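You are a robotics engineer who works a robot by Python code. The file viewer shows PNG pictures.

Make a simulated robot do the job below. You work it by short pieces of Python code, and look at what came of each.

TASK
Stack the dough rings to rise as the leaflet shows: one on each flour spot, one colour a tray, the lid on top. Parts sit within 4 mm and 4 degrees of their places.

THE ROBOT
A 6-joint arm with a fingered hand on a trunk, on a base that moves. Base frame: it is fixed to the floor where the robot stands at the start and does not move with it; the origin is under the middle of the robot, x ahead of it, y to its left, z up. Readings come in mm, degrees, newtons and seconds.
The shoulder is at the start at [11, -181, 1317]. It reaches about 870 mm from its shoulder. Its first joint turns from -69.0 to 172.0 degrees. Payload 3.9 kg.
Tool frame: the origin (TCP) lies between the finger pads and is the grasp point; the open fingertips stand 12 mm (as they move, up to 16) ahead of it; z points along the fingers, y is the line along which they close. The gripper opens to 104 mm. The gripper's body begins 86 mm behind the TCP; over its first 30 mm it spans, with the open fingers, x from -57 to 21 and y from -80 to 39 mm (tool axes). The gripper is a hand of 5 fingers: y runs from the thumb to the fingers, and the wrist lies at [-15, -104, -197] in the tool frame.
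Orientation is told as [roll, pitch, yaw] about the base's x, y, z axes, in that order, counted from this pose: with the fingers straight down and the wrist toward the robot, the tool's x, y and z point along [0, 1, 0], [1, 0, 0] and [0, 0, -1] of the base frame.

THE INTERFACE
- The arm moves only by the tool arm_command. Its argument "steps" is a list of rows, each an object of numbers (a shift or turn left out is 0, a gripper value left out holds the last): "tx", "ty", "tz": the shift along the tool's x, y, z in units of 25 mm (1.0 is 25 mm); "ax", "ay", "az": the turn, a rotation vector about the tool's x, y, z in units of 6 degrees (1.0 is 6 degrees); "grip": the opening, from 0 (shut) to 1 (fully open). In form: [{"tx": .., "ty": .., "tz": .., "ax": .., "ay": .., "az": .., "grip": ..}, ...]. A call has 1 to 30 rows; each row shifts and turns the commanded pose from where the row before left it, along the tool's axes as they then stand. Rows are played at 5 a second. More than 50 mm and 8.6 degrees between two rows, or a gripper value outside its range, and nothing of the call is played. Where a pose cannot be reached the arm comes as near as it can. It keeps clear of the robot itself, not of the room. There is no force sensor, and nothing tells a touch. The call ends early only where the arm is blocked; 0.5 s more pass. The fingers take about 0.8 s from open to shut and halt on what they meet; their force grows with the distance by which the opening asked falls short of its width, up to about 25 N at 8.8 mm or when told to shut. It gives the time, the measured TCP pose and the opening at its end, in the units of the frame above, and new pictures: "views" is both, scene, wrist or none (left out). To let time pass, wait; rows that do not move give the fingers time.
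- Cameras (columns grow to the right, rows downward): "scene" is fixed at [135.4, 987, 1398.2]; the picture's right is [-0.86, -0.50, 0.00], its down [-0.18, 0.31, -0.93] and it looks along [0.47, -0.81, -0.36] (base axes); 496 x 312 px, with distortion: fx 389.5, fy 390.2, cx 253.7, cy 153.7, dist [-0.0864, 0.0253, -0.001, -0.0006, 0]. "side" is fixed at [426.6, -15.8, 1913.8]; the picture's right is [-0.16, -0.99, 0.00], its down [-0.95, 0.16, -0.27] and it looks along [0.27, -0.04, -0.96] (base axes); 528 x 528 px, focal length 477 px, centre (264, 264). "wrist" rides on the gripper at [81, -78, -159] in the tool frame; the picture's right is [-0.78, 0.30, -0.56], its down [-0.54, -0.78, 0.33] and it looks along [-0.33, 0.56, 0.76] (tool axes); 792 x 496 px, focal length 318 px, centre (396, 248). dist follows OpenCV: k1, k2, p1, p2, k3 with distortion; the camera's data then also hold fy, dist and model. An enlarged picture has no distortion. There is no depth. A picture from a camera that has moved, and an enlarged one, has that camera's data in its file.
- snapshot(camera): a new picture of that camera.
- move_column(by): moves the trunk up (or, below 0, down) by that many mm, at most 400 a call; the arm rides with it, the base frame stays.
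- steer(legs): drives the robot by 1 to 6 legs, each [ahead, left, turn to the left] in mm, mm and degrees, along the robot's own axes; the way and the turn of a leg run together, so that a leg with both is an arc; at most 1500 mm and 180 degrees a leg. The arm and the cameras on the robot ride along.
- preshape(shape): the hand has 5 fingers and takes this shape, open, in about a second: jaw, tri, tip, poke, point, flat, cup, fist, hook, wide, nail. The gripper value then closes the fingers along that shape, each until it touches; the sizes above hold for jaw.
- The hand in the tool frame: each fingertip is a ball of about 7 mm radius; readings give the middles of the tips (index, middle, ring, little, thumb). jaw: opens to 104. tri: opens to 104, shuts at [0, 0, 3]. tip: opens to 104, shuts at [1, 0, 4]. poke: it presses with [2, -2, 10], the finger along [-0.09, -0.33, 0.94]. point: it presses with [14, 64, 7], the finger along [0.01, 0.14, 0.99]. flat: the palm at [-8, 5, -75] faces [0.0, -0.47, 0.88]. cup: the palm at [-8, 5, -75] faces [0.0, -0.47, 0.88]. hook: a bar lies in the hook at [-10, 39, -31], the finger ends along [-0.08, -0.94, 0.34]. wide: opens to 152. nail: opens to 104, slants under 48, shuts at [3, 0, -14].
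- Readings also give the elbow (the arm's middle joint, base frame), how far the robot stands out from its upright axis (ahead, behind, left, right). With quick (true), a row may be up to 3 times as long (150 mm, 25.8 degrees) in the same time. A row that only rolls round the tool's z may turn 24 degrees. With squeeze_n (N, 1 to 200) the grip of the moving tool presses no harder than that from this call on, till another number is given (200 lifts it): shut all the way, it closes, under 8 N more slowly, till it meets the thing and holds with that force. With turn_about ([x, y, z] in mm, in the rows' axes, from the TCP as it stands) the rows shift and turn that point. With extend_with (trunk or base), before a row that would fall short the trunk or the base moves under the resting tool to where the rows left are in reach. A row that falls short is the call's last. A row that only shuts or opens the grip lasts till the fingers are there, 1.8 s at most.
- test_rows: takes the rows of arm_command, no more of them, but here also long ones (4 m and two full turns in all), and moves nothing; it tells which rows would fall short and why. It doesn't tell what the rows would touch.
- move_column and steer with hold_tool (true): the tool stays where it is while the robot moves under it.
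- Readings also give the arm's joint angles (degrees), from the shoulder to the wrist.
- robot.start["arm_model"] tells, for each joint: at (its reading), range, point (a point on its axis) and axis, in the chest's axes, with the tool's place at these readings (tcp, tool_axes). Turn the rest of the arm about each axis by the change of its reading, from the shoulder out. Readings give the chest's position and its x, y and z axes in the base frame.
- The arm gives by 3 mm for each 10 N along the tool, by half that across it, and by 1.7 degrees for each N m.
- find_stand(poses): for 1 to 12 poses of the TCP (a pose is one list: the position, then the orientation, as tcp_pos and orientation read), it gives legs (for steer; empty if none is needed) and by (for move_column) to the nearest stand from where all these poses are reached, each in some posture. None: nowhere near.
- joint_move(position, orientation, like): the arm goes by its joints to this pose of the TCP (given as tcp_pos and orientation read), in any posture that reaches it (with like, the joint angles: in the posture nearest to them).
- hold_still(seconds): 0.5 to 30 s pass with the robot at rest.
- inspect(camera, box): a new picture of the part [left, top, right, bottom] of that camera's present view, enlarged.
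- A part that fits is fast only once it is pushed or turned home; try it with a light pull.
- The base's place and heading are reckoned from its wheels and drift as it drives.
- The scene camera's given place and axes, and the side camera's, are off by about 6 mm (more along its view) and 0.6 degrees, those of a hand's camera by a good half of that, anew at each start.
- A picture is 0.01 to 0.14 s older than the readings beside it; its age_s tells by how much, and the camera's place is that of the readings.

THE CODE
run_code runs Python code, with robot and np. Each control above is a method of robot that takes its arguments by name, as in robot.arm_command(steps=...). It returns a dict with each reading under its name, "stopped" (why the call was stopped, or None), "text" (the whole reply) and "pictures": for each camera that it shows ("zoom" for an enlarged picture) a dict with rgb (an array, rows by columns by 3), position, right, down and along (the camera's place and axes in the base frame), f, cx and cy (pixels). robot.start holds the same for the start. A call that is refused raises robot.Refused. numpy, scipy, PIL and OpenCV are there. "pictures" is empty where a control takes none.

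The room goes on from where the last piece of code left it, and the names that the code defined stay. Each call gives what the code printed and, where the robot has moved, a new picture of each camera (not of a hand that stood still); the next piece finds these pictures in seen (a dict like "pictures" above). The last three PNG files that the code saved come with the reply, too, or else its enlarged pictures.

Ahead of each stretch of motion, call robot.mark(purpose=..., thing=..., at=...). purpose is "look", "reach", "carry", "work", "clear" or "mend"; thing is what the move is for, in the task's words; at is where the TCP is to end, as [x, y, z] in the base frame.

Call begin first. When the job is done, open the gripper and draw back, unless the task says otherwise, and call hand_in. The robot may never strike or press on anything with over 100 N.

Request:
begin()

```text
The code runs in /workdir/runs/start0.
time_s: 0.0
tcp_pos: [385.7, -223.4, 1064.9]
orientation: [0.2, 0.1, 0.0]
gripper_width: 103.2
shape: jaw
fingertips: [[5.7, 58.3, 2.7], [-11.1, 59.5, 3.8], [-27.9, 59.7, 0.0], [-43.2, 57.5, -19.5], [-0.2, -59.5, 2.4]]
joint angles: [-36.0, 128.7, 0.0, 144.0, 18.6, -44.9, 116.4]
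elbow: [155.0, -441.1, 1466.7]
trunk travel left (down, up): [-419.0, 38.0]
robot x, y, heading: [-0.3, -0.3, -0.0]
stands out: [462.0, 284.0, 284.0, 524.0]
chest position: [-28.7, -4.2, 1316.4]
chest axes: [[1.0, 0.0, -0.0052], [0.0, 1.0, 0.0031], [0.0052, -0.0031, 1.0]]
at 0 s; pictures: scene, wrist, side
```

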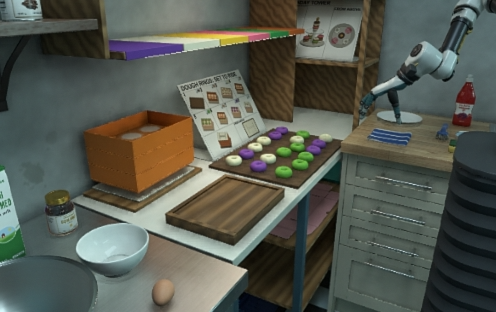

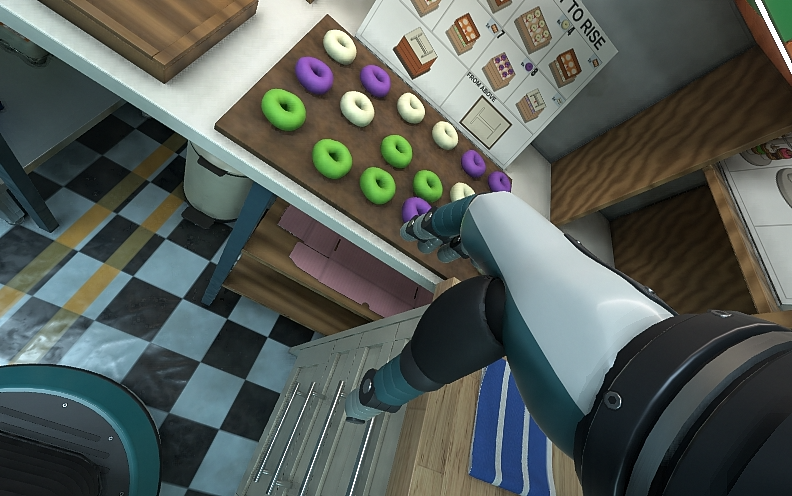

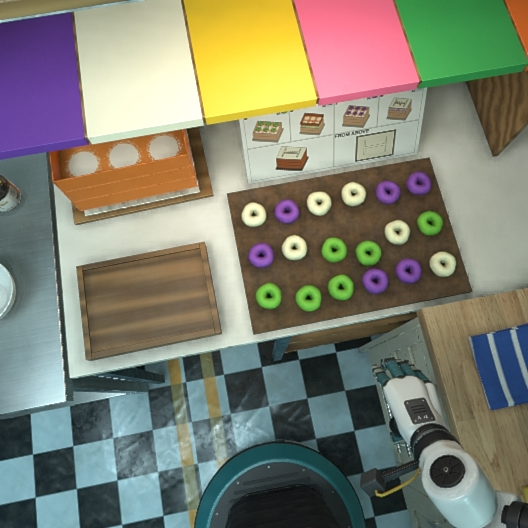

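```python
from PIL import Image
print(robot.start.keys())
print(robot.start['text'])
print(robot.start['arm_model'])
for k,v in robot.start['pictures'].items():
    print(k,{a:b for a,b in v.items() if a!='rgb'})
r=robot.inspect(camera='scene',box=[170,60,275,165])
print(r['text'])
r=robot.inspect(camera='wrist',box=[350,0,630,175])
r=robot.inspect(camera='side',box=[230,70,440,200])
```

```text
dict_keys(['stopped', 'text', 'time_s', 'tcp_pos', 'orientation', 'gripper_width', 'shape', 'fingertips', 'joint angles', 'elbow', 'trunk travel left (down, up)', 'robot x, y, heading', 'stands out', 'chest position', 'chest axes', 'pictures', 'arm_model'])
time_s: 0.0
tcp_pos: [385.7, -223.4, 1064.9]
orientation: [0.2, 0.1, 0.0]
gripper_width: 103.2
shape: jaw
fingertips: [[5.7, 58.3, 2.7], [-11.1, 59.5, 3.8], [-27.9, 59.7, 0.0], [-43.2, 57.5, -19.5], [-0.2, -59.5, 2.4]]
joint angles: [-36.0, 128.7, 0.0, 144.0, 18.6, -44.9, 116.4]
elbow: [155.0, -441.1, 1466.7]
trunk travel left (down, up): [-419.0, 38.0]
robot x, y, heading: [-0.3, -0.3, -0.0]
stands out: [462.0, 284.0, 284.0, 524.0]
chest position: [-28.7, -4.2, 1316.4]
chest axes: [[1.0, 0.0, -0.0052], [0.0, 1.0, 0.0031], [0.0052, -0.0031, 1.0]]
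{'at': [-36.01, 128.72, 0.0, 143.96, 18.62, -44.92, 116.42], 'range': [[-66.0, 170.0], [-23.0, 147.0], [0.0, 0.0], [2.0, 144.0], [-164.0, 164.0], [-115.0, 115.0], [-172.0, 172.0]], 'point': [[39.4, -107.5, 1.4], [39.4, -177.2, 1.6], [75.9, -254.5, 52.1], [185.2, -434.9, 152.4], [228.6, -387.7, 73.7], [309.4, -230.5, -48.9], [342.8, -230.7, -92.7]], 'axis': [[0.0, -1.0, 0.0031], [-0.8092, 0.0019, 0.5875], [0.0, 0.0, 0.0], [0.4584, 0.6274, 0.6294], [0.179, 0.6285, -0.7569], [0.7124, 0.4478, 0.5403], [0.6059, -0.0041, -0.7955]], 'slides': [False, False, False, False, False, False, False], 'tcp': [414.9, -216.5, -245.7], 'tool_axes': [[0.0, 1.0, -0.0052], [1.0, 0.0001, 0.0051], [0.0051, -0.0052, -1.0]]}
scene {'position': array([ 135.4,  987. , 1398.2]), 'right': array([-0.8646, -0.5025,  0.    ]), 'down': array([-0.1804,  0.3103, -0.9334]), 'along': array([ 0.469 , -0.807 , -0.3589]), 'f': 389.5, 'cx': 253.7, 'cy': 153.7, 'fy': 390.2, 'dist': array([-0.0864,  0.0253, -0.001 , -0.0006,  0.    ]), 'model': 'radial', 'age_s': 0.077}
wrist {'position': array([ 307.9, -140.5, 1225. ]), 'right': array([ 0.2961, -0.7764,  0.5563]), 'down': array([-0.7766, -0.5348, -0.3331]), 'along': array([ 0.5561, -0.3334, -0.7613]), 'f': 318.5, 'cx': 396.0, 'cy': 248.0, 'age_s': 0.054}
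side {'position': array([ 426.6,  -15.8, 1913.8]), 'right': array([-0.1646, -0.9864,  0.    ]), 'down': array([-0.9493,  0.1584, -0.2715]), 'along': array([ 0.2678, -0.0447, -0.9624]), 'f': 477.4, 'cx': 264.0, 'cy': 264.0, 'age_s': 0.062}
2.95 times; it has an f, cx and cy of its own
at 0 s; pictures: 002_zoom.png, 003_zoom.png, 004_zoom.png
```

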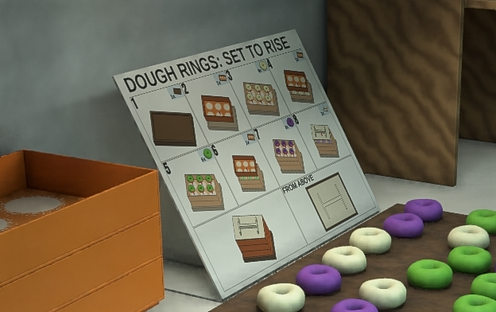

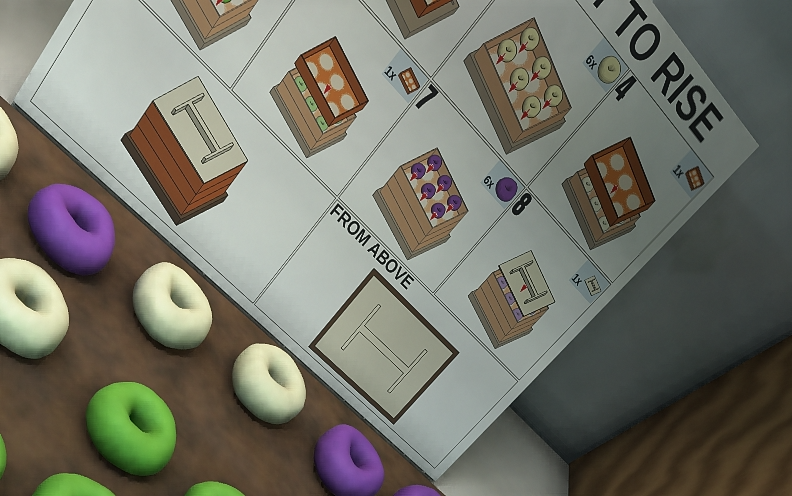

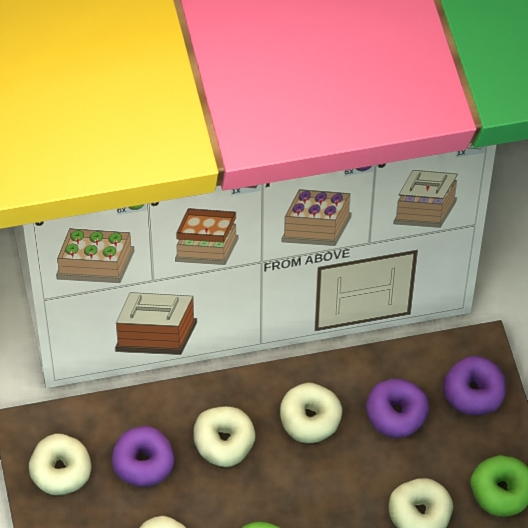

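```python
def zoom(cam,box,name=None,scale=2):
    r=robot.inspect(camera=cam,box=box)
    p=r['pictures']['zoom']
    if name:
        im=Image.fromarray(p['rgb'])
        if scale!=1: im=im.resize((int(im.width*scale),int(im.height*scale)),Image.LANCZOS)
        im.save(name)
    return p
z1=zoom('scene',[178,70,260,122],'a.png')
z2=zoom('scene',[75,105,210,215],'b.png')
z3=zoom('side',[40,100,230,240],'c.png')
for z in (z1,z2,z3): print({a:b for a,b in z.items() if a!='rgb'},z['rgb'].shape)
```

```text
{'position': array([ 135.4,  987. , 1398.2]), 'right': array([-0.8646, -0.5025,  0.    ]), 'down': array([-0.1804,  0.3103, -0.9334]), 'along': array([ 0.469 , -0.807 , -0.3589]), 'f': 2315.9, 'cx': 455.7, 'cy': 499.8, 'age_s': 0.077} (312, 496, 3)
{'position': array([ 135.4,  987. , 1398.2]), 'right': array([-0.8646, -0.5025,  0.    ]), 'down': array([-0.1804,  0.3103, -0.9334]), 'along': array([ 0.469 , -0.807 , -0.3589]), 'f': 1084.7, 'cx': 562.6, 'cy': 137.5, 'age_s': 0.077} (312, 496, 3)
{'position': array([ 426.6,  -15.8, 1913.8]), 'right': array([-0.1646, -0.9864,  0.    ]), 'down': array([-0.9493,  0.1584, -0.2715]), 'along': array([ 0.2678, -0.0447, -0.9624]), 'f': 1326.5, 'cx': 622.5, 'cy': 525.2, 'age_s': 0.062} (528, 528, 3)
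at 0 s; pictures: a.png, b.png, c.png
```

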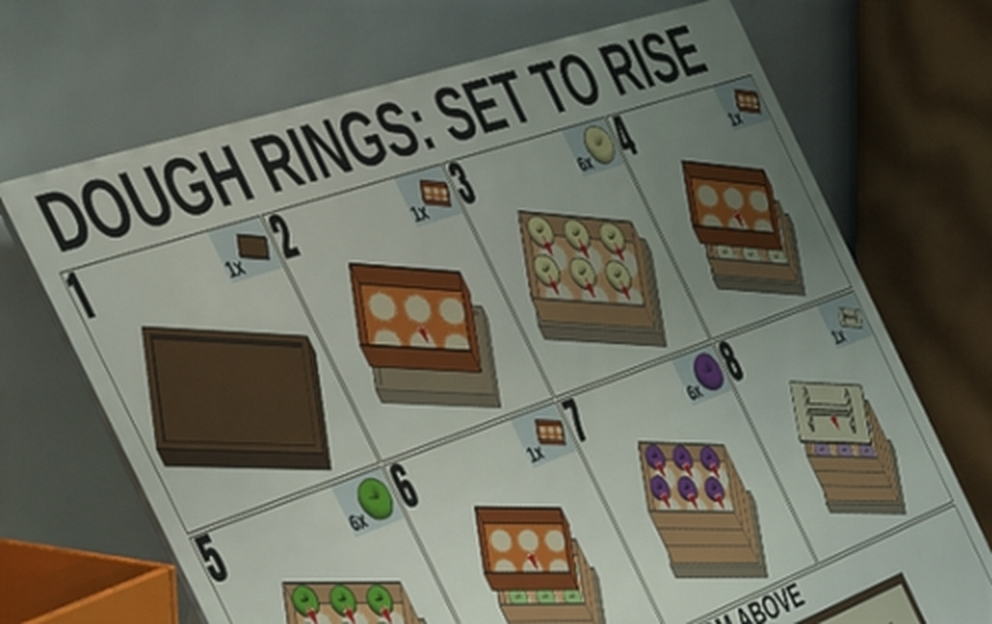

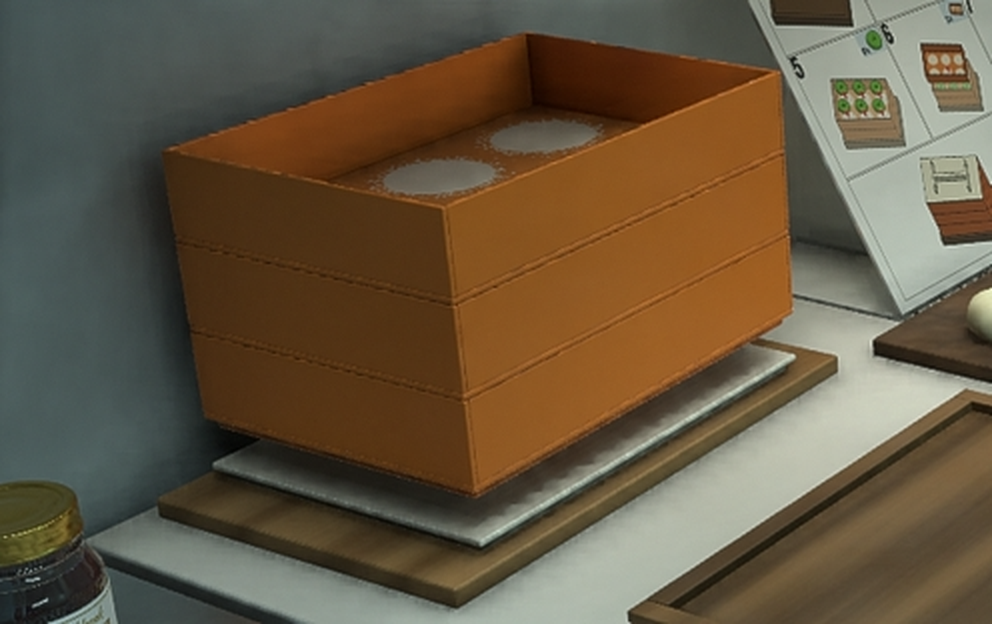

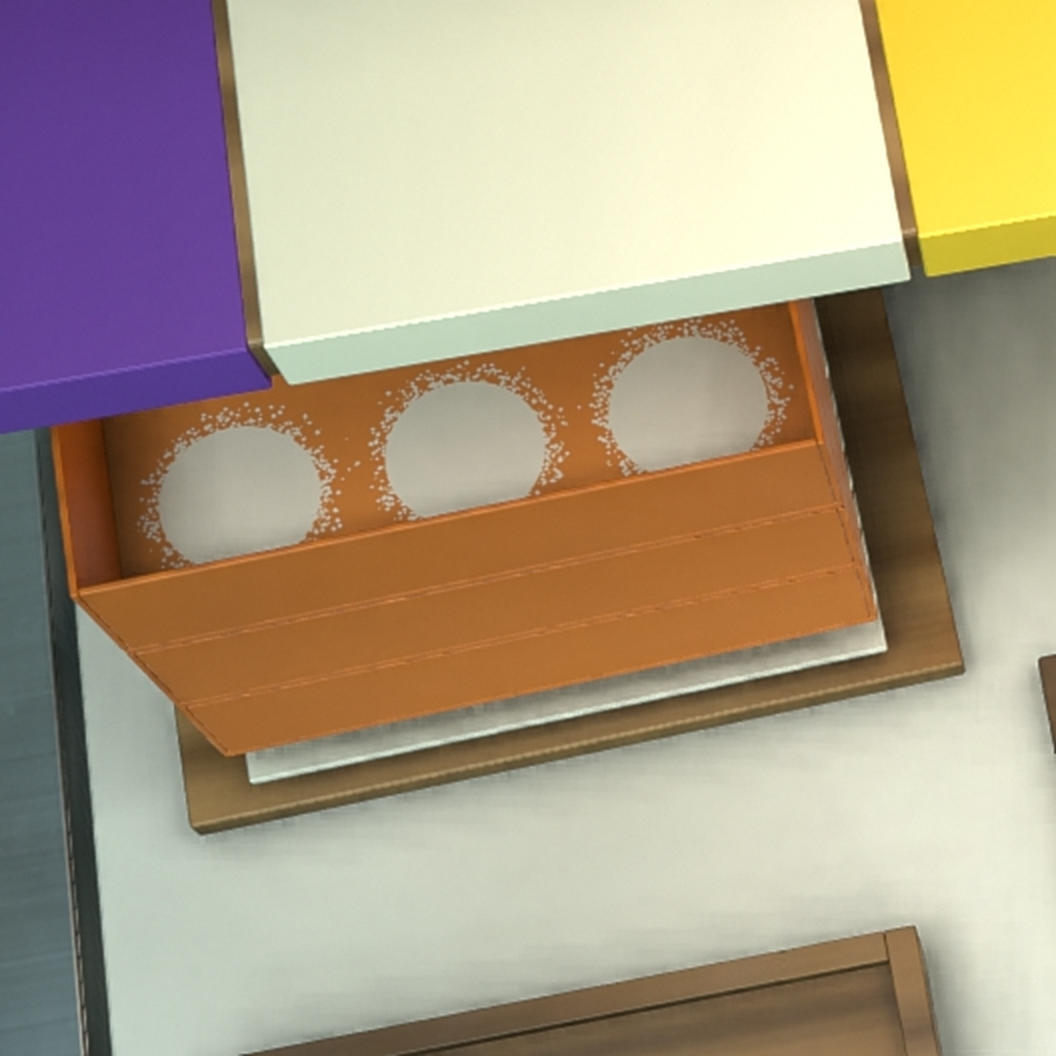

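```python
z4=zoom('scene',[160,165,295,250],'a.png')
z5=zoom('side',[65,220,235,380],'b.png')
z6=zoom('scene',[205,115,345,200],'c.png')
```

```text
at 0 s; pictures: a.png, b.png, c.png
```

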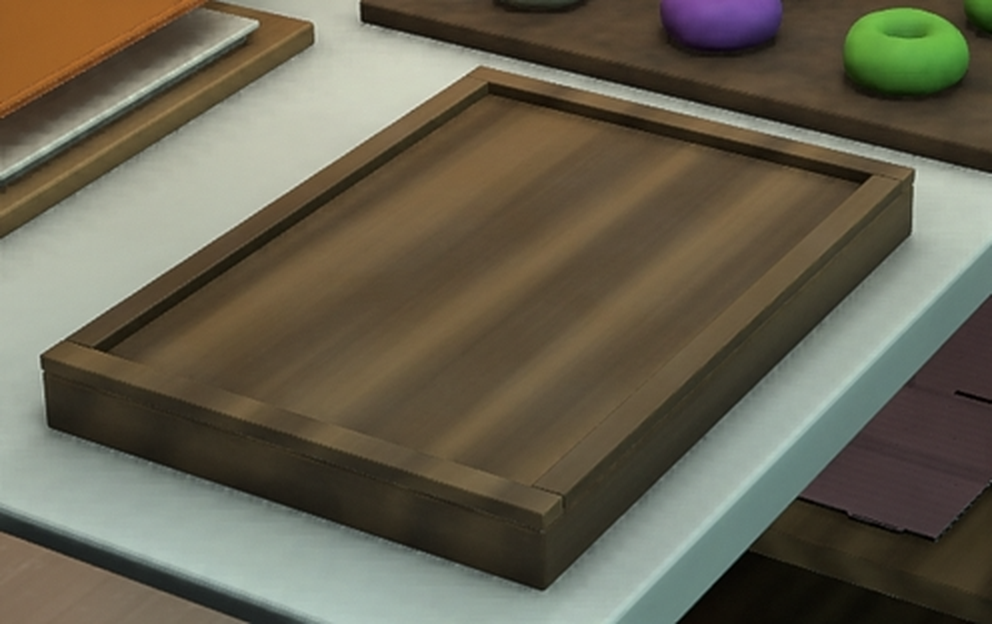

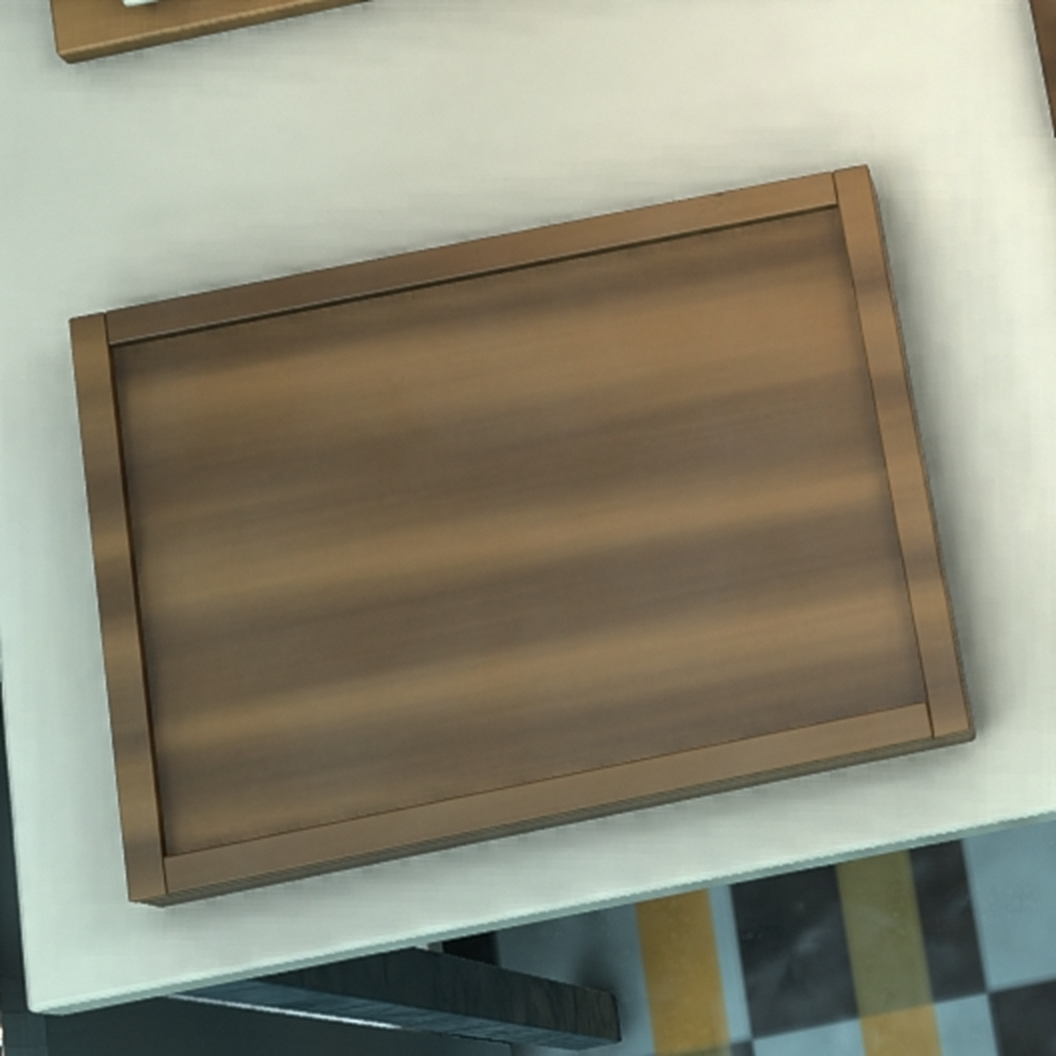

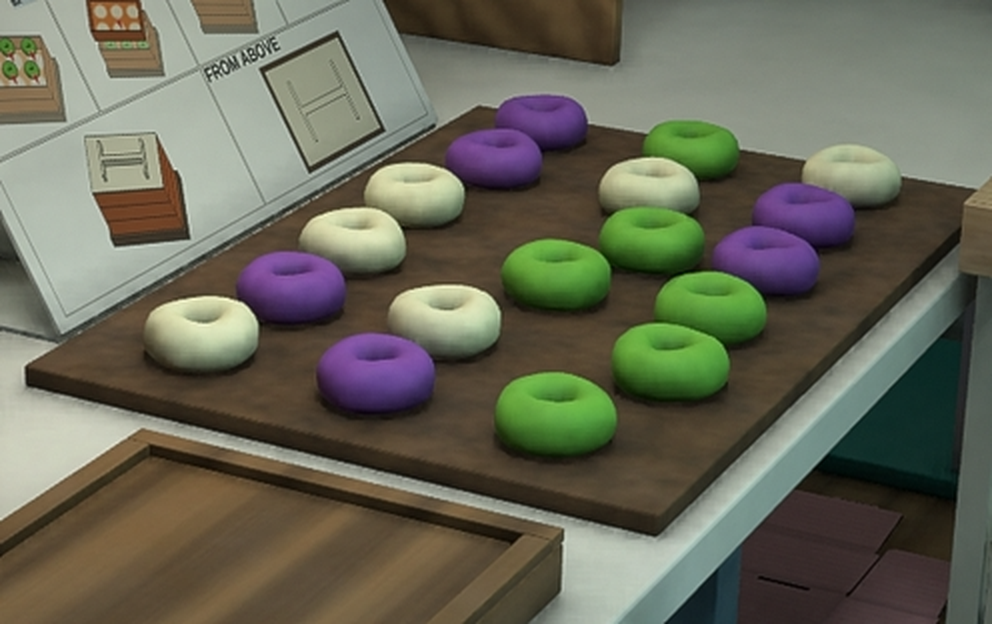

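```python
z7=zoom('scene',[90,0,320,130],'a.png')
z8=zoom('side',[220,120,480,360],'b.png')
z9=zoom('wrist',[200,0,530,260],'c.png',1.5)
```

```text
at 0 s; pictures: a.png, b.png, c.png
```

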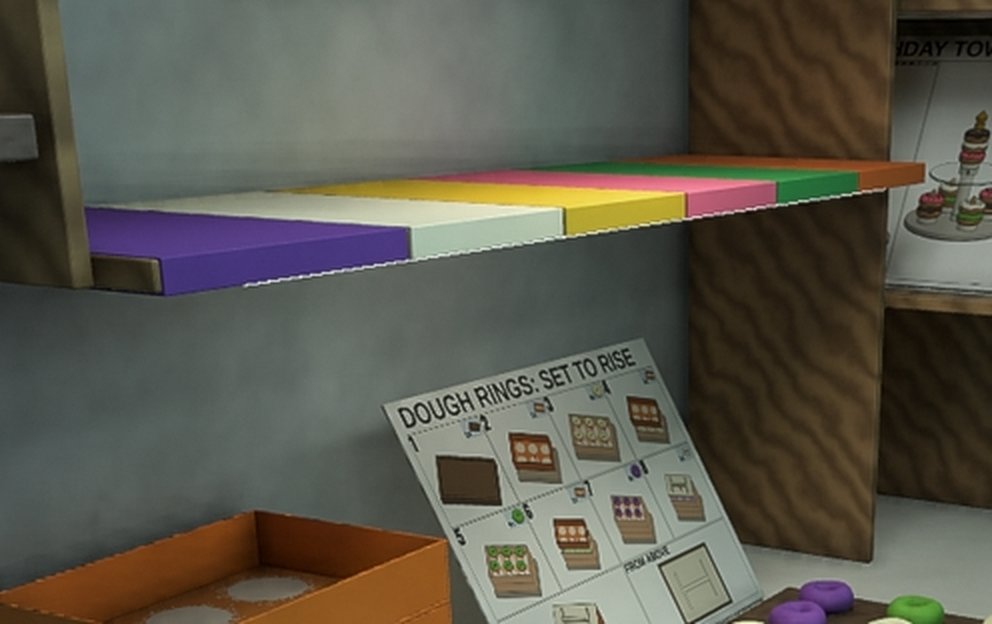

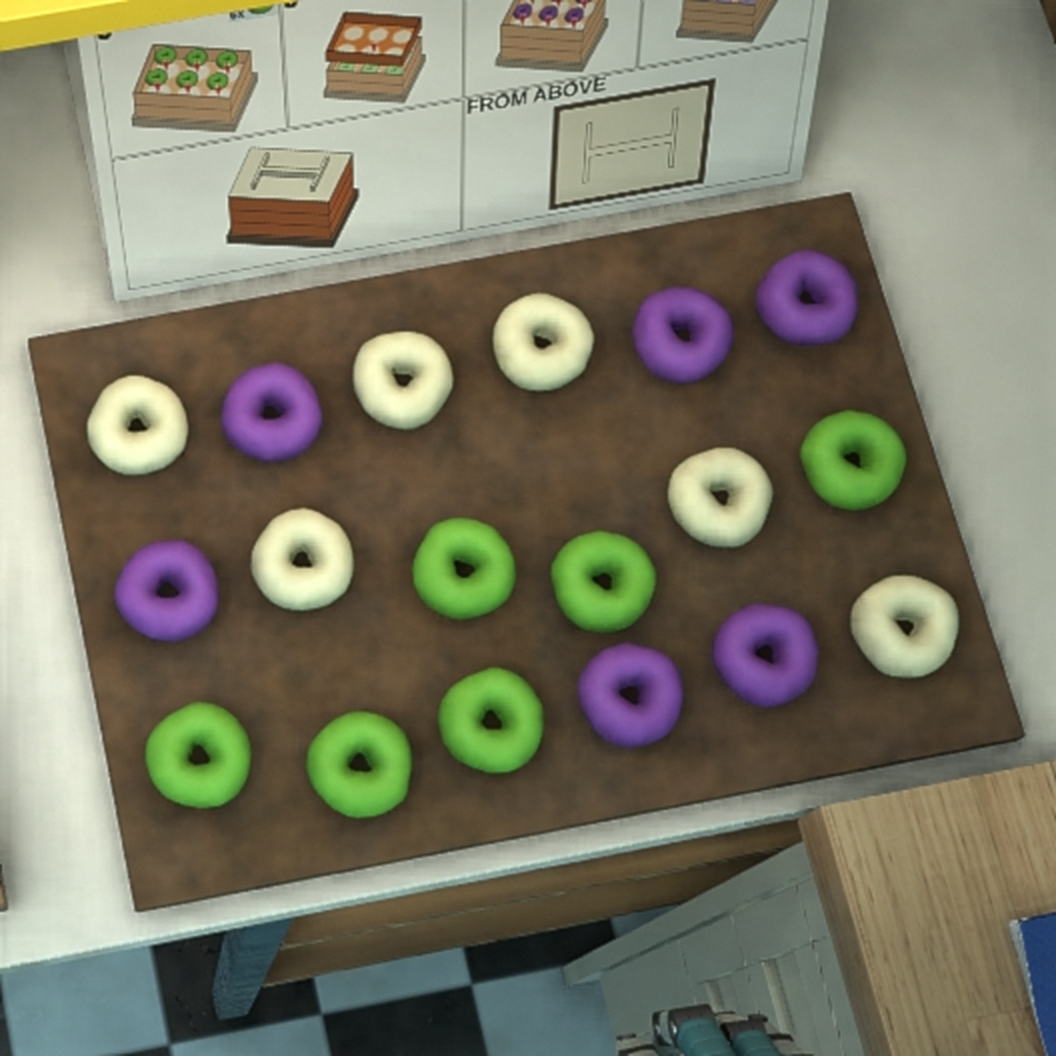

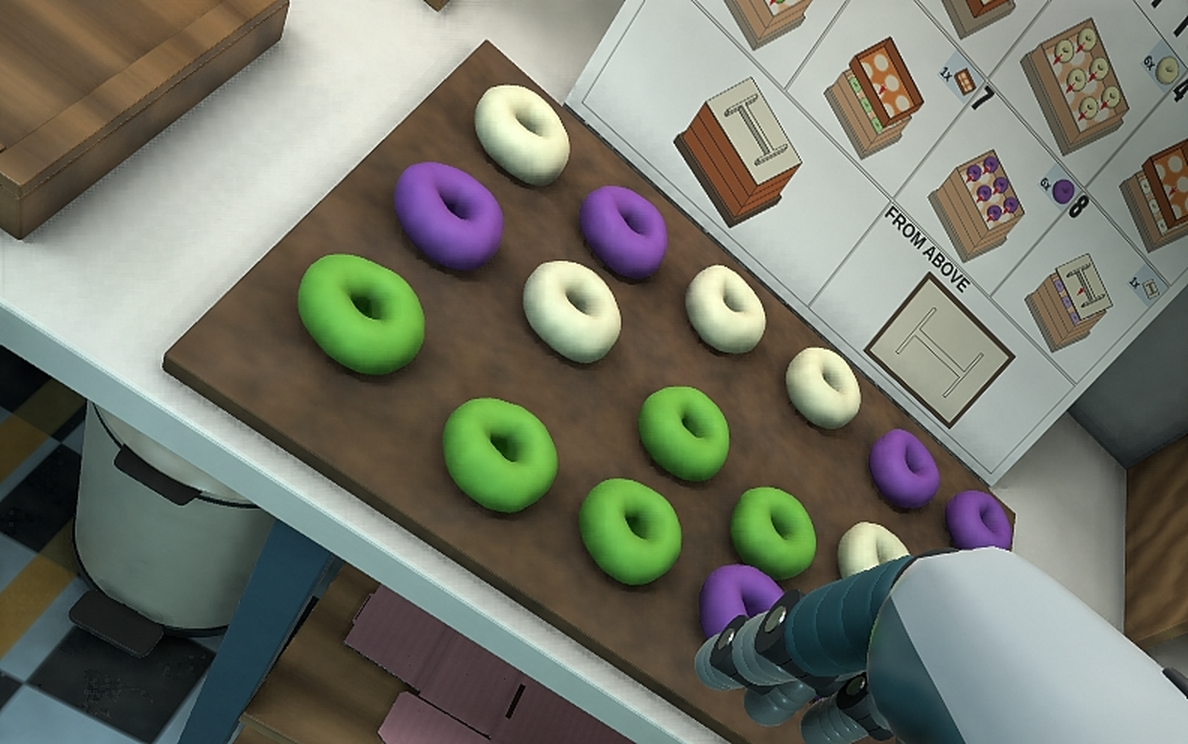

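```python
import cv2, pickle
from scipy.spatial.transform import Rotation as Rot
from scipy.optimize import least_squares
np.set_printoptions(precision=1,suppress=True,linewidth=160)
def camR(c):
    M=np.array([c['right'],c['down'],c['along']],float)
    U,S,Vt=np.linalg.svd(M); return U@Vt
def ray(c,uv,s=1):
    u,v=uv[0]/s,uv[1]/s
    x=(u-c['cx'])/c['f']; y=(v-c['cy'])/c.get('fy',c['f'])
    if 'dist' in c:
        q=cv2.undistortPoints(np.array([[[x,y]]],float),np.eye(3),np.array(c['dist'],float))[0,0]; x,y=q
    d=camR(c).T@np.array([x,y,1.]); return np.array(c['position'],float),d/np.linalg.norm(d)
def proj(c,P,s=1):
    P=np.atleast_2d(np.array(P,float)); q=(P-c['position'])@camR(c).T
    x=q[:,0]/q[:,2]; y=q[:,1]/q[:,2]
    if 'dist' in c:
        k1,k2,p1,p2,k3=c['dist']; r2=x*x+y*y; k=1+k1*r2+k2*r2**2+k3*r2**3
        x,y=x*k+2*p1*x*y+p2*(r2+2*x*x), y*k+p1*(r2+2*y*y)+2*p2*x*y
    return np.c_[x*c['f']+c['cx'],y*c.get('fy',c['f'])+c['cy']]*s
def tri(*rs):
    A=np.zeros((3,3));b=np.zeros(3)
    for o,d in rs:
        M=np.eye(3)-np.outer(d,d);A+=M;b+=M@o
    P=np.linalg.solve(A,b)
    return P,np.array([np.linalg.norm(np.cross(P-o,d)) for o,d in rs])
def onz(r,z):
    o,d=r; return o+d*(z-o[2])/d[2]
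pts={
'base_FL':[(z4,(543,515),2),(z5,(130,901),2)],
'base_FR':[(z4,(914,170),2),(z5,(970,731),2),(z9,(20,184),1.5)],
'base_BR':[(z4,(479,66),2),(z5,(867,165),2)],
'base_BL':[(z4,(41,355),2),(z5,(69,319),2)],
'board_FL':[(z6,(657,516),2),(z8,(136,910),2),(z9,(164,355),1.5)],
'board_BL':[(z6,(26,367),2),(z8,(28,339),2),(z9,(487,40),1.5)],
'board_BR':[(z6,(482,105),2),(z8,(850,193),2),(z9,(1015,514),1.5)],
'trayTop_FL':[(z2,(445,207),2),(z3,(76,596),2)],
'trayTop_FR':[(z2,(781,71),2),(z3,(829,438),2)],
'tray2_FL':[(z2,(456,304),2),(z3,(131,655),2)],
'tray1_FL':[(z2,(466,400),2),(z3,(184,707),2)],
'tray0_FL':[(z2,(476,494),2),(z3,(227,755),2)],
'tray0_FR':[(z2,(793,312),2),(z3,(877,619),2)],
'lid_FL':[(z2,(481,541),2),(z3,(250,780),2)],
'lid_FR':[(z2,(795,356),2),(z3,(887,648),2)],
'pad_FL':[(z2,(458,590),2),(z3,(193,826),2)],
'pad_FR':[(z2,(838,357),2),(z3,(963,663),2)],
}
for k,v in pts.items():
    print(k,*tri(*[ray(*a) for a in v]))
S0=robot.start['pictures']
print('awning',tri(ray(z7,(410,228),2),ray(S0['side'],(86,122))),tri(ray(z7,(410,258),2),ray(S0['side'],(88,138))))
print('awning',tri(ray(z7,(564,236),2),ray(S0['side'],(204,123))),tri(ray(z7,(685,219),2),ray(S0['side'],(317,104))))
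```

```text
base_FL [565.1 339.9 895.2] [0.1 0.1]
base_FR [576.6  48.1 891.1] [1.3 4.2 4.1]
base_BR [781.9  59.3 896.2] [1.5 1.5]
base_BL [771.8 346.9 897.8] [0.6 0.6]
board_FL [563.6 -19.4 872.1] [1.6 4.  3.5]
board_BL [899.  -11.3 873.7] [2.4 5.6 4.2]
board_BR [ 905.6 -501.6  877. ] [5.8 6.5 2.1]
trayTop_FL [ 891.7  319.7 1064.8] [1.1 1.1]
trayTop_FR [ 908.3   52.3 1063.9] [2.6 2.6]
tray2_FL [ 891.4  320.2 1016.2] [1. 1.]
tray1_FL [892.3 320.2 966. ] [0.9 0.9]
tray0_FL [892.4 321.6 916.2] [1.5 1.5]
tray0_FR [907.4  55.1 916.7] [2.4 2.4]
lid_FL [892.2 321.9 890.3] [1.2 1.2]
lid_FR [907.8  54.9 888. ] [2.1 2.1]
pad_FL [880.4 349.9 879.8] [1.3 1.3]
pad_FR [899.9  24.6 878. ] [2.6 2.6]
awning (array([ 836.5,  167.3, 1307.3]), array([10.2, 10.2])) (array([ 827.3,  175. , 1287.7]), array([6.1, 6.1]))
awning (array([ 827.4,    5.4, 1285.4]), array([4.1, 4.1])) (array([ 832. , -167.2, 1283.9]), array([4.7, 4.7]))
at 0 s; pictures: none, as the robot has not moved
```

```python
z10=zoom('scene',[340,0,496,140],'a.png')
z11=zoom('side',[340,340,528,528],'b.png')
z12=zoom('side',[0,290,380,528],'c.png')
```

```text
at 0 s; pictures: a.png, b.png, c.png
```

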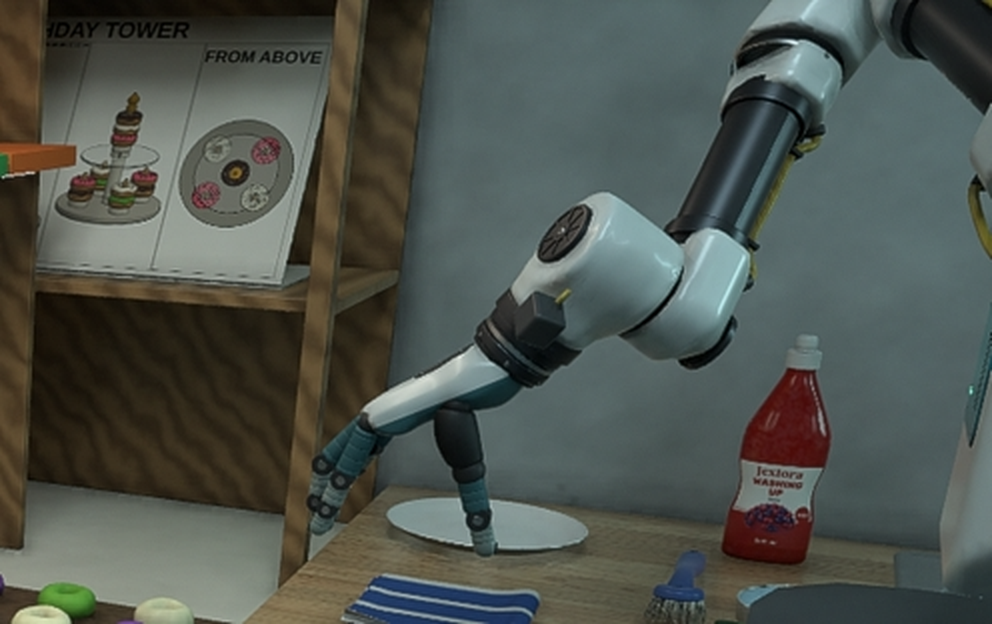

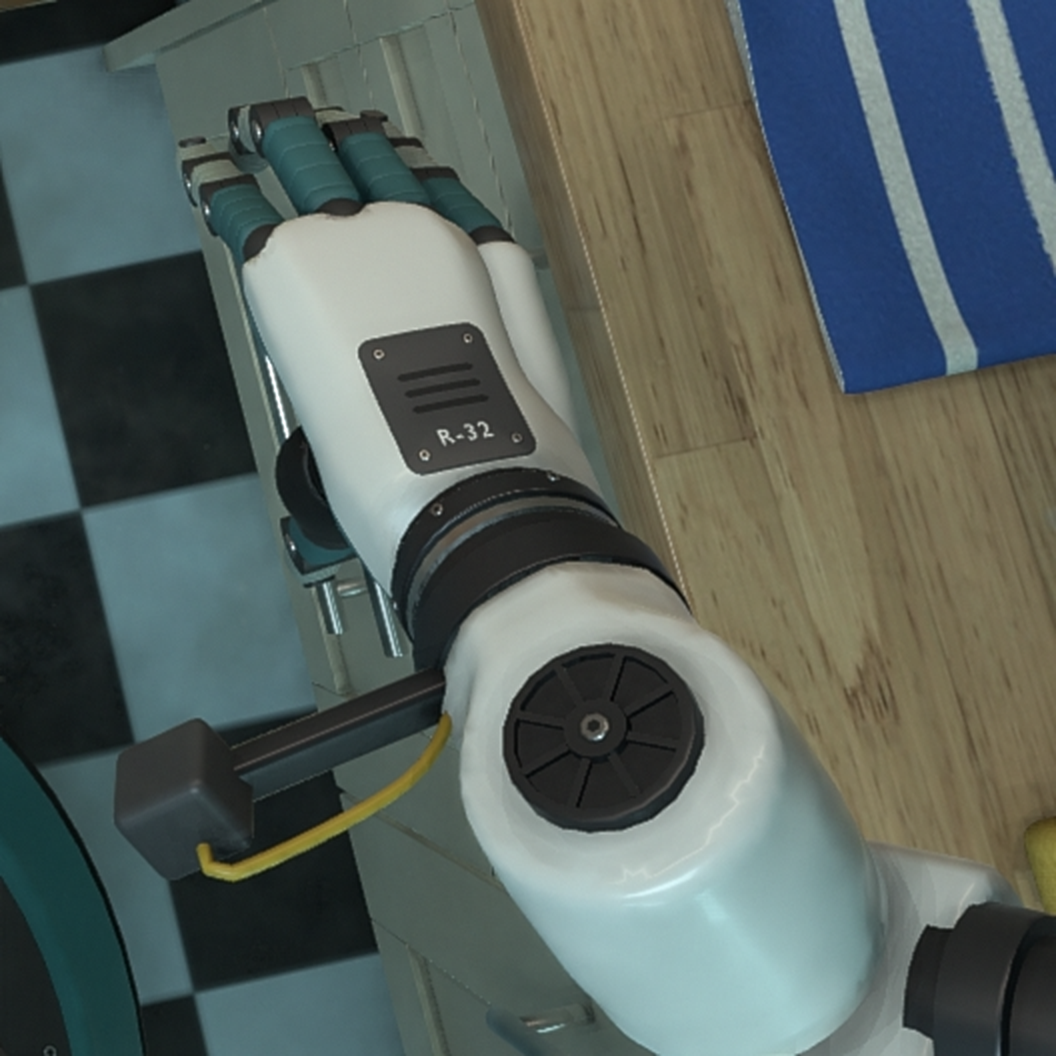

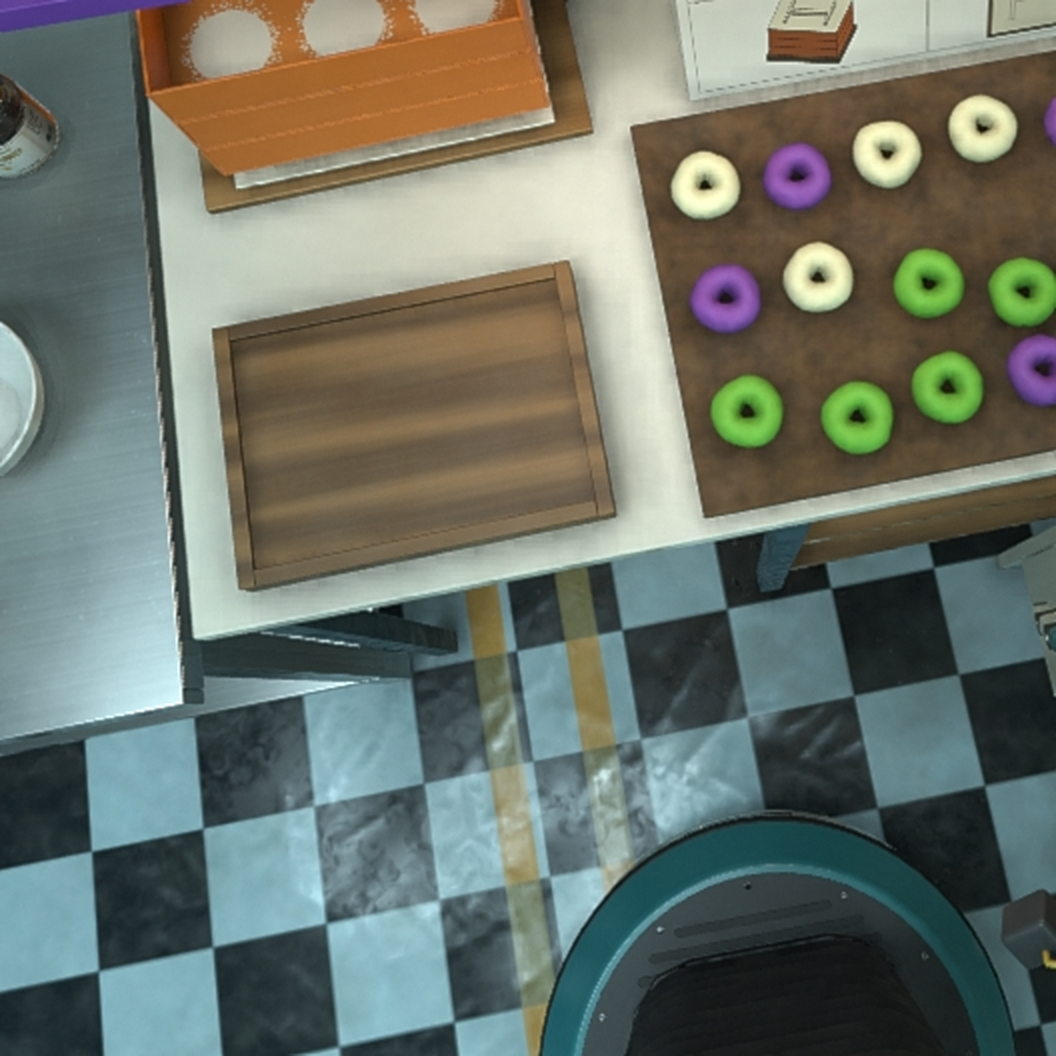

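```python
print('tray top corners (scene)',[onz(ray(z2,p,2),1064.5) for p in [(445,207),(781,71),(527,33),(163,152)]])
print('spots side',[onz(ray(z3,p,2),1014) for p in [(241,497),(467,453),(688,408)]])
print('spots scene',[onz(ray(z2,p,2),1014) for p in [(442,177),(545,137)]])
print('inner corner floor',tri(ray(z2,(527,33),2),(onz(ray(z2,(527,33),2),1064.5),np.array([0,0,1.])))[0], tri(ray(z2,(533,104),2),(onz(ray(z2,(527,35),2),1064.5),np.array([0,0,1.]))))
ringpx=[('W',138,424),('P',272,411),('W',403,379),('W',543,341),('P',683,333),('P',807,297),('P',167,590),('W',303,559),('G',464,568),('G',604,580),('W',721,497),('G',853,459),('G',198,755),('G',360,764),('G',492,720),('P',631,694),('P',766,654),('W',905,626)]
for c,u,v in ringpx: print(c,onz(ray(z8,(u,v),2),885))
print('dia',np.linalg.norm(onz(ray(z8,(146,755),2),885)-onz(ray(z8,(251,755),2),885)))
print('right counter corner',onz(ray(z8,(812,810),2),905),onz(ray(z8,(1056,762),2),905),onz(ray(z8,(880,1056),2),905))
print('counter', tri(ray(z6,(963,206),2),ray(z8,(812,810),2)))
print('table edge',onz(ray(z12,(195,637),2),862),onz(ray(z12,(1056,472),2),862),'left counter',onz(ray(z12,(200,690),2),900), tri(ray(z12,(200,690),2),ray(S0['scene'],(248,270))))
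print('leaflet', tri(ray(z6,(62,333),2),ray(z8,(117,299),2)),tri(ray(z6,(437,123),2),ray(z8,(802,177),2)))
AM=robot.start['arm_model']
JP=np.array(AM['point']);JA=np.array(AM['axis']);Q0=np.array(AM['at']);QR=np.array(AM['range'])
IDX=[0,1,3,4,5,6]
def orth(M):
    U,S,Vt=np.linalg.svd(M);return U@Vt
T0=np.eye(4);T0[:3,:3]=orth(np.array(AM['tool_axes']).T);T0[:3,3]=AM['tcp']
def fk_all(q):
    T=np.eye(4);out=[]
    for i in range(7):
        if i!=2:
            a=JA[i]/np.linalg.norm(JA[i]);R=Rot.from_rotvec(a*np.radians(q[i]-Q0[i])).as_matrix()
            M=np.eye(4);M[:3,:3]=R;M[:3,3]=JP[i]-R@JP[i];T=T@M
        out.append(T.copy())
    return out
def fk(q): return fk_all(q)[-1]@T0
RB=np.array([[0,1,0],[1,0,0],[0,0,-1.]]).T
def o2R(o): return Rot.from_euler('xyz',o,degrees=True).as_matrix()@RB
def R2o(R): return Rot.from_matrix(R@RB.T).as_euler('xyz',degrees=True)
def pose(p,o):
    T=np.eye(4);T[:3,:3]=o2R(o);T[:3,3]=p;return T
def chestT(r):
    T=np.eye(4);T[:3,:3]=orth(np.array(r['chest axes']).T);T[:3,3]=r['chest position'];return T
C0=chestT(robot.start)
print((C0@fk(Q0))[:3,3],R2o((C0@fk(Q0))[:3,:3]))
```

```text
tray top corners (scene) [array([ 890.3,  319.8, 1064.5]), array([ 902.3,   56. , 1064.5]), array([1088.2,   66.2, 1064.5]), array([1076.2,  330.8, 1064.5])]
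spots side [array([ 951.2,  277.8, 1014. ]), array([ 955.6,  192.7, 1014. ]), array([ 960.7,  108.7, 1014. ])]
spots scene [array([1044.4,  183.1, 1014. ]), array([1048.3,   99. , 1014. ])]
inner corner floor [1088.2   66.2 1064.5] (array([1085. ,   69.9, 1021.4]), array([0.3, 0.3]))
W [833.9 -60.3 885. ]
P [ 829.2 -136.8  885. ]
W [ 836.2 -214.1  885. ]
W [ 846.  -298.2  885. ]
P [ 837.6 -378.8  885. ]
P [ 847.9 -454.9  885. ]
P [734.1 -60.5 885. ]
W [ 739.4 -138.1  885. ]
G [ 719.5 -225.4  885. ]
G [ 699.9 -300.7  885. ]
W [ 736.7 -376.4  885. ]
G [ 746.5 -455.4  885. ]
G [639.3 -61.8 885. ]
G [ 620.  -147.4  885. ]
G [ 632.1 -222.8  885. ]
P [ 633.9 -300.7  885. ]
P [ 643.7 -378.9  885. ]
W [ 646.6 -458.4  885. ]
dia 56.820107655299466
right counter corner [ 552.8 -374.9  905. ] [ 556.6 -508.9  905. ] [ 424.1 -377.1  905. ]
counter (array([ 548.3, -373.7,  911.3]), array([3.9, 3.9]))
table edge [538.8 387.1 862. ] [ 554.5 -298.1  862. ] left counter [495.9 371.  900. ] (array([498.6, 387.8, 855.6]), array([0.4, 0.4]))
leaflet (array([914.9, -62.3, 873.3]), array([3., 3.])) (array([ 925.5, -479.7,  869.4]), array([5.4, 5.4]))
[ 384.9 -219.9 1067.9] [-0.1  0.   0. ]
at 0 s; pictures: none, as the robot has not moved
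```

```python
JAn=np.array([a/np.linalg.norm(a) if np.linalg.norm(a)>0 else a for a in JA])
def jac(q):
    Ts=fk_all(q);T=Ts[-1]@T0;J=np.zeros((6,6))
    for k,i in enumerate(IDX):
        a=Ts[i][:3,:3]@JAn[i];p=Ts[i][:3,:3]@JP[i]+Ts[i][:3,3]
        J[:3,k]=np.cross(a,T[:3,3]-p);J[3:,k]=a*200
    return T,J
def ik(Tc,q0,n=60,clip=True):
    q=np.array(q0,float).copy()
    for it in range(n):
        T,J=jac(q)
        e=np.r_[Tc[:3,3]-T[:3,3],200*Rot.from_matrix(Tc[:3,:3]@T[:3,:3].T).as_rotvec()]
        if np.linalg.norm(e)<0.05:break
        d=np.linalg.solve(J.T@J+25*np.eye(6),J.T@e);m=np.abs(d).max()
        if m>0.3:d*=0.3/m
        q[IDX]+=np.degrees(d)
        if clip:q=np.clip(q,QR[:,0],QR[:,1]+0.0)
    return q,np.linalg.norm(e)
def chest_at(x,y,h,dz):
    B=np.eye(4);B[:3,:3]=Rot.from_euler('z',h,degrees=True).as_matrix();B[:3,3]=[x,y,dz];return B@C0
def margin(q): return min(min(q[i]-QR[i,0],QR[i,1]-q[i]) for i in IDX)
def elbow(C,q):
    T=fk_all(q)[3];return (C@T@np.r_[JP[3],1])[:3]
keys={'pile':pose([897,188,1040],[0,-25,3]),'pile3':pose([897,188,940],[0,-25,3]),'set1':pose([581,194,915],[0,-25,2]),'set3':pose([581,194,1040],[0,-25,2]),
'lid':pose([990,192,900],[0,-10,3]),'lid2':pose([673,198,1060],[0,-10,3]),
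'rFR':pose([646,-458,885],[0,0,0]),'rBR':pose([848,-455,885],[0,0,0]),'rFL':pose([639,-61,885],[0,0,0]),'rBL':pose([834,-61,885],[0,0,0]),
'sFL':pose([627,281,905],[0,0,45]),'sFR':pose([633,111,1005],[0,0,45]),'sFRm':pose([633,111,1005],[0,0,-45]),'sBL':pose([713,285,1005],[0,0,0]),'sM90':pose([630,196,1005],[0,0,90])}
for st in [(220,100,0,0),(220,100,0,-100),(220,100,0,-200),(200,100,20,-100),(220,0,20,-100)]:
    C=chest_at(*st);print(st)
    for k,T in keys.items():
        q,e=ik(np.linalg.inv(C)@T,Q0)
        print('  ',k,q[IDX].round(0),round(e,1),round(margin(q)),elbow(C,q).round(0))
```

```text
(220, 100, 0, 0)
   pile [-64. 147. 118.  18. -49. 172.] 496.1 0 [ 494. -262. 1411.]
   pile3 [-66. 147. 112.  21. -57. 172.] 522.4 0 [ 497. -262. 1402.]
   set1 [-66. 147. 144.  22. -80. 172.] 422.6 0 [ 497. -262. 1402.]
   set3 [-66. 147. 144.  27. -79. 172.] 448.8 0 [ 497. -262. 1402.]
   lid [-66. 147.  87.  17. -33. 172.] 565.0 0 [ 497. -262. 1402.]
   lid2 [-49. 147. 137.   2. -51. 172.] 302.1 0 [ 462. -262. 1474.]
   rFR [ -3.  57.  84.  62. -47.  -7.] 0.0 60 [ 252. -359. 1136.]
   rBR [-66. 137.  51.  68.  26.  77.] 337.8 0 [ 463. -309. 1387.]
   rFL [-66. 147. 118.  -9. -49. 171.] 120.4 0 [ 497. -262. 1402.]
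   rBL [-66. 147.  82. -14. -17. 172.] 231.4 0 [ 497. -262. 1402.]
   sFL [-66. 147. 129.  -8. -63. 172.] 458.4 0 [ 497. -262. 1402.]
   sFR [-55. 147. 121. -40. -37. 172.] 194.3 0 [ 475. -262. 1453.]
   sFRm [-53. 147. 138.  13. -40. 172.] 216.0 0 [ 471. -262. 1459.]
   sBL [-59. 147. 128.   3. -40. 172.] 414.9 0 [ 485. -262. 1432.]
   sM90 [-56. 147. 111. -73. -41. 172.] 303.2 0 [ 478. -262. 1447.]
(220, 100, 0, -100)
   pile [-53. 147. 116.  13. -41. 172.] 440.1 0 [ 470. -262. 1361.]
   pile3 [-64. 147. 118.  18. -49. 172.] 496.1 0 [ 494. -262. 1311.]
   set1 [-66. 147. 144.  26. -79. 172.] 439.7 0 [ 497. -262. 1302.]
   set3 [-42. 147. 144.  19. -72. 172.] 390.0 0 [ 441. -262. 1401.]
   lid [-66. 147.  92.  20. -27. 172.] 534.2 0 [ 497. -262. 1302.]
   lid2 [-28. 147. 137.  -8. -42. 172.] 259.0 0 [ 390. -262. 1446.]
   rFR [-25.  90.  96.  80. -29.  12.] 1.8 41 [ 257. -412. 1203.]
   rBR [-66. 137.  39.  44.  34. 103.] 155.9 0 [ 465. -306. 1288.]
   rFL [-56. 147. 129.  -1. -42. 162.] 59.9 0 [ 477. -262. 1348.]
   rBL [-65. 147.  90.  -8. -11. 172.] 180.0 0 [ 495. -262. 1307.]
   sFL [-58. 147. 132. -16. -53. 172.] 397.2 0 [ 482. -262. 1339.]
   sFR [-35. 147. 124. -52. -31. 172.] 174.0 0 [ 414. -262. 1428.]
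   sFRm [-29. 147. 142.   5. -35. 172.] 198.0 0 [ 392. -262. 1445.]
   sBL [-43. 147. 128.  -5. -35. 172.] 370.7 0 [ 442. -262. 1400.]
   sM90 [-37. 147. 116. -79. -42. 172.] 297.1 0 [ 422. -262. 1421.]
(220, 100, 0, -200)
   pile [-41. 147. 112.   7. -31. 172.] 399.6 0 [ 438. -262. 1304.]
   pile3 [-53. 147. 116.  13. -41. 172.] 440.1 0 [ 470. -262. 1261.]
   set1 [-51. 147. 144.  23. -75. 172.] 412.4 0 [ 465. -262. 1269.]
   set3 [ -2. 147. 144.  -1. -48. 172.] 314.2 0 [ 270. -262. 1394.]
   lid [-61. 147.  94.  19. -19. 172.] 508.7 0 [ 488. -262. 1226.]
   lid2 [ -8. 147. 134. -19. -32. 172.] 259.1 0 [ 302. -262. 1387.]
   rFR [  7.  76. 100.  74. -64.   9.] 48.4 44 [ 269. -402. 1041.]
   rBR [-66. 135.  37.  23.  41. 119.] 149.2 0 [ 458. -315. 1184.]
   rFL [-36. 147. 137.  12. -32. 149.] 40.1 0 [ 418. -262. 1324.]
   rBL [-52. 147.  95.   2.  -4. 169.] 156.4 0 [ 468. -262. 1265.]
   sFL [-35. 147. 132. -29. -46. 172.] 356.7 0 [ 416. -262. 1326.]
   sFR [-16. 147. 136. -36.  -9. 172.] 139.1 0 [ 337. -262. 1375.]
   sFRm [  1. 147. 144.  -2. -28. 172.] 269.5 0 [ 257. -262. 1395.]
   sBL [-26. 147. 127. -15. -29. 172.] 354.4 0 [ 380. -262. 1353.]
   sM90 [-27. 147. 127.  84.  58.  32.] 289.0 0 [ 386. -262. 1349.]
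(200, 100, 20, -100)
   pile [-52. 147. 106.  27. -41. 172.] 277.3 0 [ 558. -155. 1362.]
   pile3 [-65. 147. 104.  24. -49. 172.] 309.3 0 [ 582. -146. 1307.]
   set1 [-66. 147. 144.  28. -75. 172.] 309.6 0 [ 584. -145. 1302.]
   set3 [-38. 147. 144.  24. -65. 172.] 241.6 0 [ 518. -169. 1416.]
   lid [-66. 147.  71.  34. -16. 159.] 327.5 0 [ 584. -145. 1302.]
   lid2 [-28. 147. 134.  11. -30. 172.] 134.3 0 [ 483. -182. 1447.]
   rFR [-13.  73. 119.  75. -76.  23.] 342.7 25 [ 386. -362. 1116.]
   rBR [ 35.  59.  43.  59. -60. -22.] 0.0 41 [ 482. -293. 1095.]
   rFL [-50. 111. 139.   9. -59. 121.] 0.0 5 [ 481. -320. 1269.]
   rBL [-58. 141.  99.  19. -21. 139.] 0.0 6 [ 564. -183. 1325.]
   sFL [-56. 147. 121. -19. -37. 172.] 236.3 0 [ 567. -151. 1345.]
   sFR [-33. 147. 131. -11. -15. 145.] 18.6 0 [ 499. -176. 1434.]
   sFRm [-26. 147. 143.  37. -21. 172.] 146.6 0 [ 475. -185. 1453.]
   sBL [-44. 147. 120.  13. -20. 172.] 234.9 0 [ 535. -163. 1396.]
   sM90 [-38. 147. 128.  93.  36.  23.] 151.1 0 [ 518. -169. 1416.]
(220, 0, 20, -100)
   pile [-53. 147. 112.  34. -39. 172.] 387.0 0 [ 580. -254. 1359.]
   pile3 [-64. 147. 112.  35. -47. 172.] 433.9 0 [ 601. -246. 1309.]
   set1 [-65. 147. 144.  22. -64. 172.] 362.8 0 [ 602. -246. 1308.]
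   set3 [-38. 147. 144.  17. -56. 172.] 287.6 0 [ 537. -269. 1417.]
   lid [-66. 147.  82.  41. -25. 168.] 439.2 0 [ 604. -245. 1302.]
   lid2 [-32. 147. 133.   4. -33. 172.] 217.0 0 [ 516. -277. 1437.]
   rFR [-17.  70. 136.  70. -78.  34.] 328.0 8 [ 393. -460. 1098.]
   rBR [  2.  68.  81.  59. -52.  14.] 0.0 63 [ 429. -443. 1092.]
   rFL [-56. 147. 140.  12. -57. 164.] 33.5 0 [ 586. -252. 1347.]
   rBL [-60. 147. 104.  22. -25. 154.] 73.5 0 [ 594. -249. 1329.]
   sFL [-58. 147. 124. -10. -42. 172.] 353.9 0 [ 591. -250. 1336.]
   sFR [-35. 147. 127. -36. -25. 172.] 118.9 0 [ 526. -273. 1428.]
   sFRm [-29. 147. 142.  14. -30. 172.] 198.9 0 [ 506. -281. 1445.]
   sBL [-46. 147. 120.   8. -23. 172.] 330.4 0 [ 563. -260. 1386.]
   sM90 [-39. 147. 113. -75. -32. 172.] 244.0 0 [ 541. -268. 1412.]
at 0 s; pictures: none, as the robot has not moved
```

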